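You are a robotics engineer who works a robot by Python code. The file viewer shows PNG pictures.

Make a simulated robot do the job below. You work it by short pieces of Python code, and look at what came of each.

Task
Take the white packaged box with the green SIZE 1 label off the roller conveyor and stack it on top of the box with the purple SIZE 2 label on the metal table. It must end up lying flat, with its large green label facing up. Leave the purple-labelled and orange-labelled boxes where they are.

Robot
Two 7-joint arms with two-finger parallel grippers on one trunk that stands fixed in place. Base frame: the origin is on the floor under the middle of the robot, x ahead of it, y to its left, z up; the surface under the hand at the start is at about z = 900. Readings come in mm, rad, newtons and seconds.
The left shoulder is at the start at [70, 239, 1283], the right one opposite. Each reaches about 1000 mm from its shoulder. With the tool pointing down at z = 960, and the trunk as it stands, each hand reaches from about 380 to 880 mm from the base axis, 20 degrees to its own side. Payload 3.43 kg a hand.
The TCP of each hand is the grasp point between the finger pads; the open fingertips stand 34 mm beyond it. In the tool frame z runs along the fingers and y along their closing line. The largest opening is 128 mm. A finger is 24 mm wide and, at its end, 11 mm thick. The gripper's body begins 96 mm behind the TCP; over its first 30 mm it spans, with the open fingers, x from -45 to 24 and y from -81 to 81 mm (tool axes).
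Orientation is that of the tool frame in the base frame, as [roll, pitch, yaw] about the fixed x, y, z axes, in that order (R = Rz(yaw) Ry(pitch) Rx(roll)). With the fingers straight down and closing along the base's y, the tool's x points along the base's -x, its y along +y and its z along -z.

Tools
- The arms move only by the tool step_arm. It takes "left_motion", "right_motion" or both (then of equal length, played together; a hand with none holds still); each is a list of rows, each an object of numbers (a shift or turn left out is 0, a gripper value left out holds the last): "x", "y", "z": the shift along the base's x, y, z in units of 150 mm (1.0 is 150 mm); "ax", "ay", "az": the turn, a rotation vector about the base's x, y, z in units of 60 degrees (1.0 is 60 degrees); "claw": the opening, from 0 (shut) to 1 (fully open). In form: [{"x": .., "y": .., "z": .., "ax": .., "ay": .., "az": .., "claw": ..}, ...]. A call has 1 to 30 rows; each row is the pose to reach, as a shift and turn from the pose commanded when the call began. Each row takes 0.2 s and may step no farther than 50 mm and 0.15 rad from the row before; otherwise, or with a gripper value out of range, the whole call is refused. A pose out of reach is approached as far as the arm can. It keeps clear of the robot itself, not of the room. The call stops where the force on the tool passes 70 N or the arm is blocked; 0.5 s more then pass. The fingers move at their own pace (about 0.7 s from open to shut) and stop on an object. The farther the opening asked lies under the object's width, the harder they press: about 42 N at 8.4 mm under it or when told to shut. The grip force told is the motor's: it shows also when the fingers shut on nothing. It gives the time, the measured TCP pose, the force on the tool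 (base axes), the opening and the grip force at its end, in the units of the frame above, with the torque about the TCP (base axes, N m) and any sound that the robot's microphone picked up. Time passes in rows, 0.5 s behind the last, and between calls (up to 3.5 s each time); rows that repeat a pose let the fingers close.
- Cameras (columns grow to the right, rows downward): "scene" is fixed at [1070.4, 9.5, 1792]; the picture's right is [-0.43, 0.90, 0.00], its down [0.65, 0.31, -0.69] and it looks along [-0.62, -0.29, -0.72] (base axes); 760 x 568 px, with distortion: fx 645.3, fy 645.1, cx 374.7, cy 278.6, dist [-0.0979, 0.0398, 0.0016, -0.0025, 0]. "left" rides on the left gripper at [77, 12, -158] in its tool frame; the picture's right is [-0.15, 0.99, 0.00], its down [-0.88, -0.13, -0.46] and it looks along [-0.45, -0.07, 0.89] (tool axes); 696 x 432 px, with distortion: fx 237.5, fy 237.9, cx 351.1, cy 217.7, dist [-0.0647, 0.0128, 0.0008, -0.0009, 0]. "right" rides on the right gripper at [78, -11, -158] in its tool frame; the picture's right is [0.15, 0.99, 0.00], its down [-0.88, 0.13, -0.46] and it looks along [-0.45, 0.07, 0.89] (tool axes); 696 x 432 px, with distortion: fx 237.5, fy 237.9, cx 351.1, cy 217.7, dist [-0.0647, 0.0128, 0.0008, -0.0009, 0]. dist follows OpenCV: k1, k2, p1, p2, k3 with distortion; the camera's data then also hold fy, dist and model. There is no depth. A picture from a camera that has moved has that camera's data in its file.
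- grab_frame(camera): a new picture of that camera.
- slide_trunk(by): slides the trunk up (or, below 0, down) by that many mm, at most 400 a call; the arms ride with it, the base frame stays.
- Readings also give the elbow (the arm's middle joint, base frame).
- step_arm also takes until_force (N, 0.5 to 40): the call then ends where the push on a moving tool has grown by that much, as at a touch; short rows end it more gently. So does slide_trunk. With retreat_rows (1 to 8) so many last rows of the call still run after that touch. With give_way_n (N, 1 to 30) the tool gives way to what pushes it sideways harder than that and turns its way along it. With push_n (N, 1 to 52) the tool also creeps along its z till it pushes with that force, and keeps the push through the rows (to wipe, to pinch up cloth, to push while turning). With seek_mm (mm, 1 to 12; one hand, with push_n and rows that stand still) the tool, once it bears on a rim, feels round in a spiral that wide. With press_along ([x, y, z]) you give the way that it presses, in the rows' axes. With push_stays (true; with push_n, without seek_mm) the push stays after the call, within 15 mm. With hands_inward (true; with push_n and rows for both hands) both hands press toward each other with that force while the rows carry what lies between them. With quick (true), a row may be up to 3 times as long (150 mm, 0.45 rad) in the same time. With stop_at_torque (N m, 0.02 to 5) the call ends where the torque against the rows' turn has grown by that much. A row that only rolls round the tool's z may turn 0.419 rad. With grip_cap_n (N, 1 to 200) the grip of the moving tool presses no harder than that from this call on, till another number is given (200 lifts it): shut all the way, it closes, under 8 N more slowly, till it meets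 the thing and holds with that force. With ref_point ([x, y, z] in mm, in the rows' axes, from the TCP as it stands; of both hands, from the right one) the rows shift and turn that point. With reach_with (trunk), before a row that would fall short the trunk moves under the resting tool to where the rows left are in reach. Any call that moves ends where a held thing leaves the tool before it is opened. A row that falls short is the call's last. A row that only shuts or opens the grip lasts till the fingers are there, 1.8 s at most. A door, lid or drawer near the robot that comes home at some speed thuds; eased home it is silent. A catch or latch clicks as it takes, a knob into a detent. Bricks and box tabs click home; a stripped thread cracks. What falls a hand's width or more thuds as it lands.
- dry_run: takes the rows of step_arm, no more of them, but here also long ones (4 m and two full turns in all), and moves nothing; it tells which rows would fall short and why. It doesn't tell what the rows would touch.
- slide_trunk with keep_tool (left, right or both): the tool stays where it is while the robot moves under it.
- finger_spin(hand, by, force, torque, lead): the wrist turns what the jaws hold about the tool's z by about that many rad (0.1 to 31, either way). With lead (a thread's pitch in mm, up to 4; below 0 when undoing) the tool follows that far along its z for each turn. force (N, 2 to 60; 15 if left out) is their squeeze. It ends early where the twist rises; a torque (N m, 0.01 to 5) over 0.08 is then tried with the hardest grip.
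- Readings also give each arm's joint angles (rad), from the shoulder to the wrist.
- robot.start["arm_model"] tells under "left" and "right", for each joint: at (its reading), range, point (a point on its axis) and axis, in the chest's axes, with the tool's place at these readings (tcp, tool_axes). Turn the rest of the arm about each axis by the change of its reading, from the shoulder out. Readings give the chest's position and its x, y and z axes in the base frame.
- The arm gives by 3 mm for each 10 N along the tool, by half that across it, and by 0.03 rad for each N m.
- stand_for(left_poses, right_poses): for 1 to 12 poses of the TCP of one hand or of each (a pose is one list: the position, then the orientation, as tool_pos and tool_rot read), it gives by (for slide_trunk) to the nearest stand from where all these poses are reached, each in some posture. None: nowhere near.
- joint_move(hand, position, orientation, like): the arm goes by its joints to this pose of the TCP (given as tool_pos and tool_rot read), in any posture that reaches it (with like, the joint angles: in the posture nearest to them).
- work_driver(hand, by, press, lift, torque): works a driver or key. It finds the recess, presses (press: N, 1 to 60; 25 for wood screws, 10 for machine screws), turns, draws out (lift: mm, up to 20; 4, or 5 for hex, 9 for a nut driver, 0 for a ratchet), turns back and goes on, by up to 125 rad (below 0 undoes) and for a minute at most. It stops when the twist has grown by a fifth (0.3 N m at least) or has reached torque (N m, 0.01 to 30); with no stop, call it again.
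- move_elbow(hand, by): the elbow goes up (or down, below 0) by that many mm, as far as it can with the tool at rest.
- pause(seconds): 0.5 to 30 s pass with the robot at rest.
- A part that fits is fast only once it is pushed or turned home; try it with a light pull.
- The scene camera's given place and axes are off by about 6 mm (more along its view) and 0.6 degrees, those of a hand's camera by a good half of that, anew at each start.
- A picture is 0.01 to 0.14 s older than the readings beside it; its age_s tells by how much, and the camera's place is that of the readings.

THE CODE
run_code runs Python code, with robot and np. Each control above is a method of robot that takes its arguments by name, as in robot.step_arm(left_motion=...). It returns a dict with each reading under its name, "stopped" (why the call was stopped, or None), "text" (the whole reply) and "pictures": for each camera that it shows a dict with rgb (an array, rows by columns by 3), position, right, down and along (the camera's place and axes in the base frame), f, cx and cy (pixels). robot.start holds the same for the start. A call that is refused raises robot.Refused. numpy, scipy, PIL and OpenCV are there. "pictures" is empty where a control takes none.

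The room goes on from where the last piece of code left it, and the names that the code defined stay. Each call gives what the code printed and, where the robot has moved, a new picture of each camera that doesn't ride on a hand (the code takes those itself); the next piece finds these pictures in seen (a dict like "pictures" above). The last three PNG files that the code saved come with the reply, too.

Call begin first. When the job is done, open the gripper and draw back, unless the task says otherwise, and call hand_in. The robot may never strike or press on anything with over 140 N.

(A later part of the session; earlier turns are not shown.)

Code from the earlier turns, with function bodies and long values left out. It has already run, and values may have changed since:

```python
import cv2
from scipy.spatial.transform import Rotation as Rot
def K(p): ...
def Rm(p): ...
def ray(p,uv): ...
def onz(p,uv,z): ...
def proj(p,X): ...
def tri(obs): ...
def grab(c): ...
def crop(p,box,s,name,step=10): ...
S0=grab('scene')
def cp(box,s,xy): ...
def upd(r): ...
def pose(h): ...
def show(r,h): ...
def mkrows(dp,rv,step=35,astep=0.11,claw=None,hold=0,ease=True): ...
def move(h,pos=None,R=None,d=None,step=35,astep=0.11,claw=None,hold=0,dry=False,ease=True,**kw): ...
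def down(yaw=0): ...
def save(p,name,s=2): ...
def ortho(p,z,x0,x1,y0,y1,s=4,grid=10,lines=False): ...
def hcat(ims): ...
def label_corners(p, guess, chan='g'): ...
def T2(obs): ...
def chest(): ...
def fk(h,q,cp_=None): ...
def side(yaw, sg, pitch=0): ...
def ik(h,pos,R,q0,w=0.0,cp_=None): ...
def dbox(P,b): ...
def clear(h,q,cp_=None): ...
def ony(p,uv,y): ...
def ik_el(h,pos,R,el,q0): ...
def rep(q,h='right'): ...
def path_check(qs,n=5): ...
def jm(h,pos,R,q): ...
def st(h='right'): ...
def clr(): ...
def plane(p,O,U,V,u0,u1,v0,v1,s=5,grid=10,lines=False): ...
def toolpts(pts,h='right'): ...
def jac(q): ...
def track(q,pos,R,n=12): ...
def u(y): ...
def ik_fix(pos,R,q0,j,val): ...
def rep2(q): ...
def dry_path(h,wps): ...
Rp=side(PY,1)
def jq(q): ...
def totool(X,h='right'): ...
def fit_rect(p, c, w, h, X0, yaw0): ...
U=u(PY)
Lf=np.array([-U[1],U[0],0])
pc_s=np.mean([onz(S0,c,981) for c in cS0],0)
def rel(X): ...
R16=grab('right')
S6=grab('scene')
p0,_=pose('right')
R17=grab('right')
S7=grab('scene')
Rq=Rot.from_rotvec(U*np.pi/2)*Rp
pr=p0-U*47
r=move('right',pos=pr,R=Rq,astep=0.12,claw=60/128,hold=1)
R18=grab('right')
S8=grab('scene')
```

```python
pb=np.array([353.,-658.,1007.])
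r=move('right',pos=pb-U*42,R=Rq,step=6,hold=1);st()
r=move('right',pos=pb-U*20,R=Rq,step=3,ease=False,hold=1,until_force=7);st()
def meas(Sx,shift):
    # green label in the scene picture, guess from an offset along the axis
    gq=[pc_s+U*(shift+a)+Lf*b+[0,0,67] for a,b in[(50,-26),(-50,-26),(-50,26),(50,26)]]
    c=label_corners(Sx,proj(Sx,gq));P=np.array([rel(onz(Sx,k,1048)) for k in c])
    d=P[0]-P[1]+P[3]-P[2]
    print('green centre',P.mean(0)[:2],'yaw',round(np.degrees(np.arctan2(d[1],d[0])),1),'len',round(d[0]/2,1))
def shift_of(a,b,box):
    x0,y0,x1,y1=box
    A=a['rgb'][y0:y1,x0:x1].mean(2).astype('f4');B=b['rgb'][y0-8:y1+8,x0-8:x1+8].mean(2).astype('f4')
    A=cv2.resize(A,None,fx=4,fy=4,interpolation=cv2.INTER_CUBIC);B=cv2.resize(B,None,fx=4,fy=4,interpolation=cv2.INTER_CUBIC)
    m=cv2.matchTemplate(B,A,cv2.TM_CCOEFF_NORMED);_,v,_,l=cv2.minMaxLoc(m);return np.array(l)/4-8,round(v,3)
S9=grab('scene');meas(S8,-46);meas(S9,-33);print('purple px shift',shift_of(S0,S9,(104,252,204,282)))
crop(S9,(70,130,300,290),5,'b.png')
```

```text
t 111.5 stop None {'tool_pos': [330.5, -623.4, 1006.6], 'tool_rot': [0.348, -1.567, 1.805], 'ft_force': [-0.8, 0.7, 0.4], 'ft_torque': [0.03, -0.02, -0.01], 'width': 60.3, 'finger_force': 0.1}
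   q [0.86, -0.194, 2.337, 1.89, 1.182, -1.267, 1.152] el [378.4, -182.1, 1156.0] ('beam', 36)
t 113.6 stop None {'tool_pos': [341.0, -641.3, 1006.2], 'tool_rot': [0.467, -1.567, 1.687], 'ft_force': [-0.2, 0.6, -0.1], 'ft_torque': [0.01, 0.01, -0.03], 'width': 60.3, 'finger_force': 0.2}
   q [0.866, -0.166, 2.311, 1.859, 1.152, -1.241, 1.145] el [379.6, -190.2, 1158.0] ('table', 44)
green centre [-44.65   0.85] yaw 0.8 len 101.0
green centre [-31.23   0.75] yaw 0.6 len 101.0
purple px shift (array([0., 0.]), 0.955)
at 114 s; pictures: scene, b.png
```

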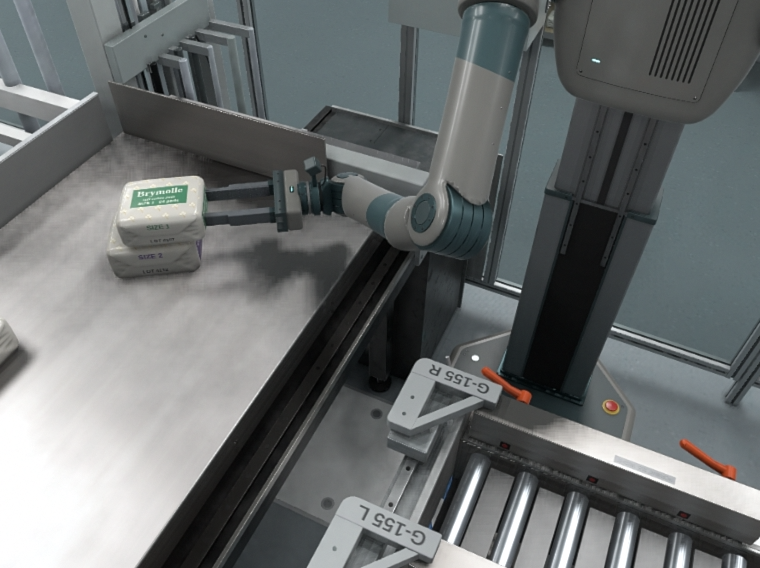

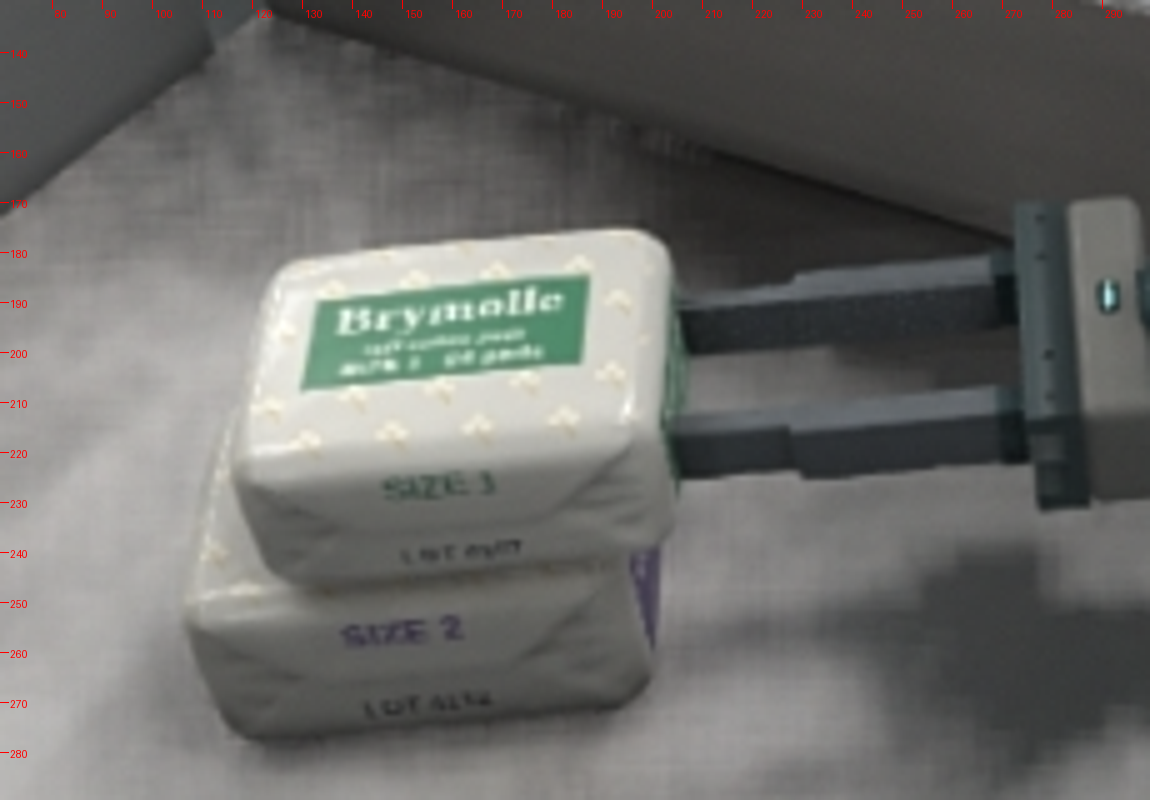

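```python
r=move('right',pos=pb+U*11,R=Rq,step=3,ease=False,hold=1,until_force=7);st()
r=move('right',pos=pb-U*15,R=Rq,step=8,hold=1);st()
S10=grab('scene');meas(S10,0);print('purple px shift',shift_of(S0,S10,(104,252,204,282)))
crop(S10,(70,130,300,290),5,'b.png')
R19=grab('right');save(R19,'a.png')
```

```text
t 116.6 stop None {'tool_pos': [358.2, -667.3, 1007.5], 'tool_rot': [-3.03, -1.564, -1.108], 'ft_force': [-0.5, 0.3, 1.5], 'ft_torque': [-0.02, 0.01, 0.01], 'width': 60.3, 'finger_force': 0.0}
   q [0.855, -0.147, 2.238, 1.805, 1.126, -1.155, 1.147] el [380.9, -202.0, 1156.6] ('table', 45)
t 118.6 stop None {'tool_pos': [347.1, -644.9, 1008.2], 'tool_rot': [-2.945, -1.564, -1.185], 'ft_force': [0.0, 0.3, 0.0], 'ft_torque': [0.02, -0.03, -0.01], 'width': 60.3, 'finger_force': 0.1}
   q [0.838, -0.187, 2.253, 1.852, 1.155, -1.182, 1.169] el [374.9, -185.0, 1152.2] ('table', 46)
green centre [0.88 0.7 ] yaw 0.3 len 101.0
purple px shift (array([0., 0.]), 0.916)
at 119 s; pictures: scene, b.png, a.png
```

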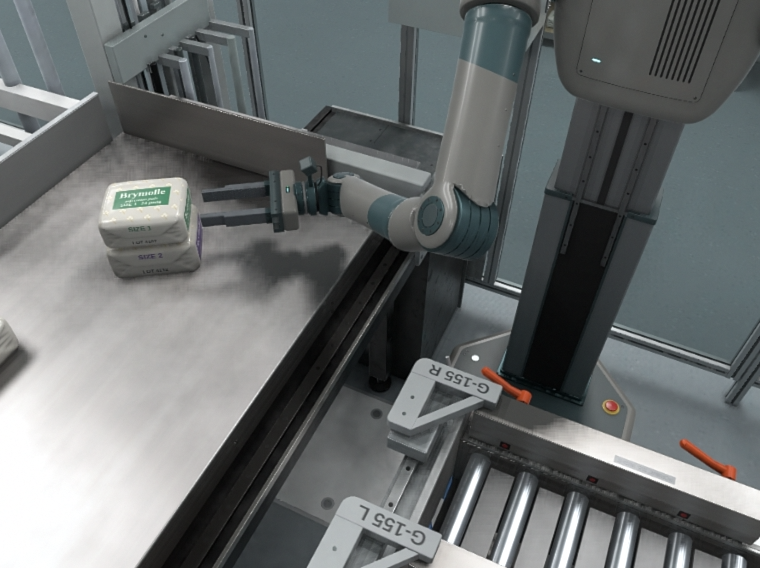

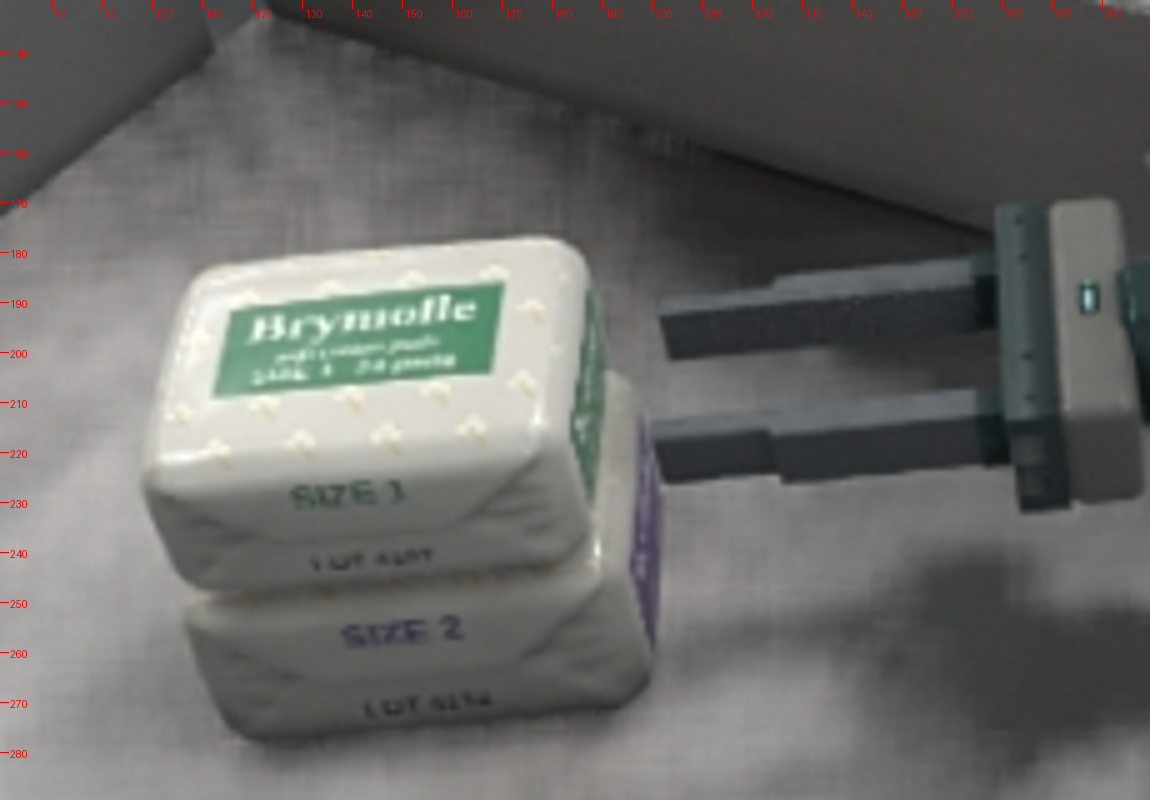

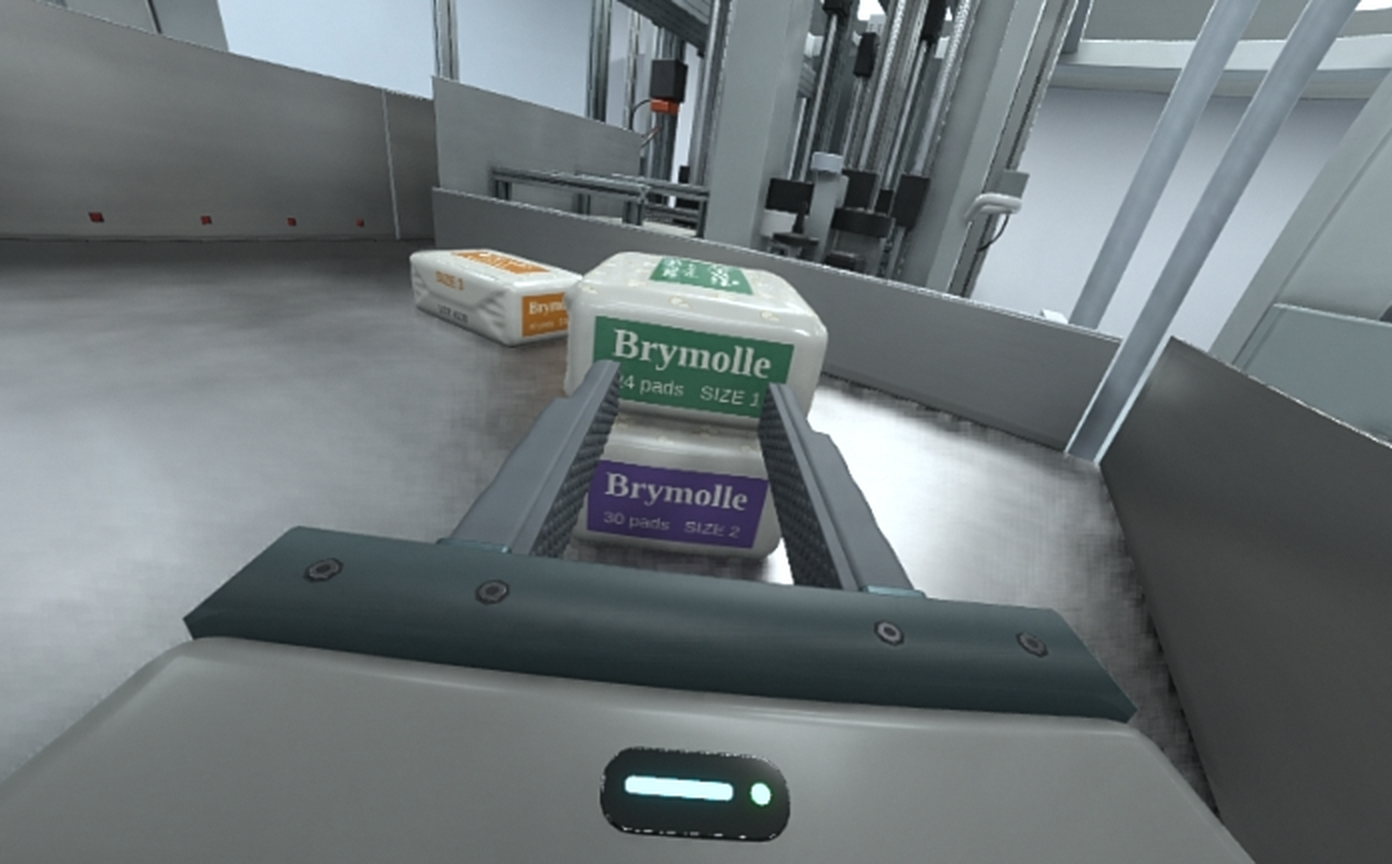

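```python
wps=[(pb-U*17+[0,0,60],Rq),(pb-U*15+[5,0,120],Rq),(np.array([430,-670,1190]),Rq),(np.array([560,-690,1260]),Rq)]
dry_path('right',wps)
for pos,R in wps:
    r=move('right',pos=pos,R=R,step=25,claw=1.0);st()
    if r['stopped'] or clr()<25:break
r=upd(robot.pause(seconds=2.0))
S11=grab('scene');meas(S11,0);print('purple px shift',shift_of(S0,S11,(104,252,204,282)))
print('orange diff',np.abs(S0['rgb'][315:370,0:22].astype(float)-S11['rgb'][315:370,0:22]).mean())
save(S11,'a.png')
```

```text
every row is in reach
t 120.2 stop None {'tool_pos': [343.0, -644.3, 1066.5], 'tool_rot': [-0.045, -1.564, 2.2], 'ft_force': [-0.2, -0.4, 0.1], 'ft_torque': [0.03, 0.02, 0.01], 'width': 127.7, 'finger_force': 0.0}
   q [0.89, -0.208, 2.218, 2.019, 1.079, -1.21, 1.295] el [388.1, -176.8, 1171.4] ('beam', 68)
t 121.9 stop None {'tool_pos': [349.7, -645.7, 1126.6], 'tool_rot': [-2.308, -1.57, -1.829], 'ft_force': [-0.1, 0.8, 0.2], 'ft_torque': [0.0, -0.02, -0.01], 'width': 127.7, 'finger_force': 0.1}
   q [0.979, -0.215, 2.168, 2.178, 0.942, -1.23, 1.407] el [412.0, -176.2, 1200.9] ('plate', 98)
t 124.0 stop None {'tool_pos': [428.9, -669.6, 1190.3], 'tool_rot': [-1.004, -1.569, -3.124], 'ft_force': [0.3, -0.3, 0.2], 'ft_torque': [0.0, 0.0, -0.01], 'width': 127.7, 'finger_force': 0.0}
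   q [1.152, -0.209, 2.032, 2.159, 0.737, -1.129, 1.368] el [452.8, -178.2, 1269.3] ('plate', 178)
t 126.3 stop None {'tool_pos': [561.4, -690.4, 1259.9], 'tool_rot': [1.288, -1.564, 0.865], 'ft_force': [-0.4, 0.1, 0.1], 'ft_torque': [-0.02, -0.01, 0.01], 'width': 127.7, 'finger_force': 0.0}
   q [1.36, -0.227, 1.899, 1.951, 0.576, -0.846, 1.211] el [482.1, -172.7, 1352.5] ('G155', 275)
green centre [0.88 0.55] yaw -0.1 len 101.0
purple px shift (array([-0.25,  0.25]), 0.876)
orange diff 3.3005509641873276
at 128 s; pictures: scene, a.png
```

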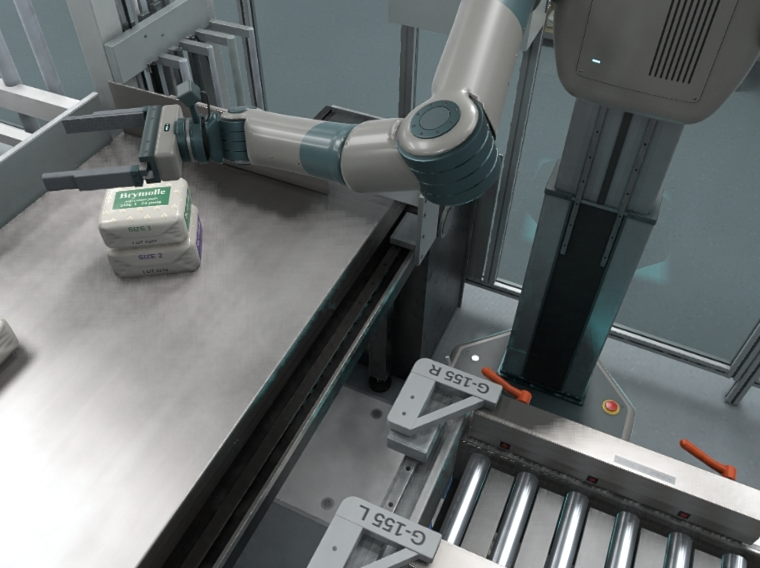

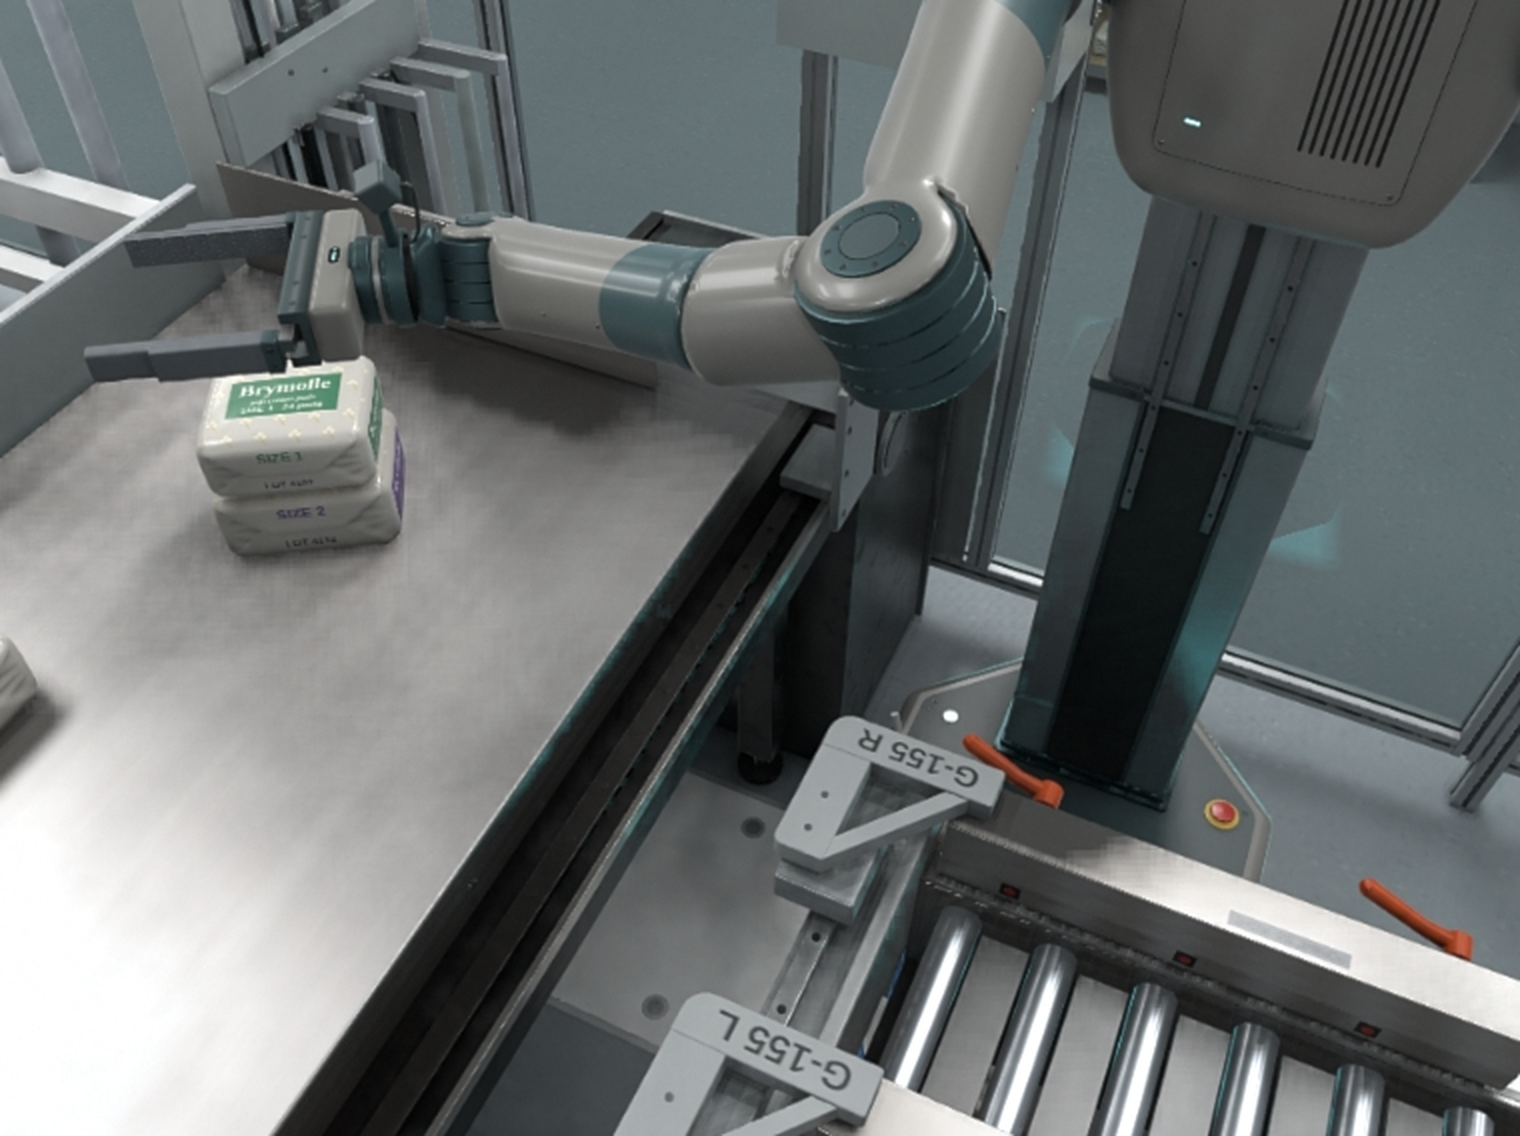

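Request:
hand_in()

```text
Handed in.
```

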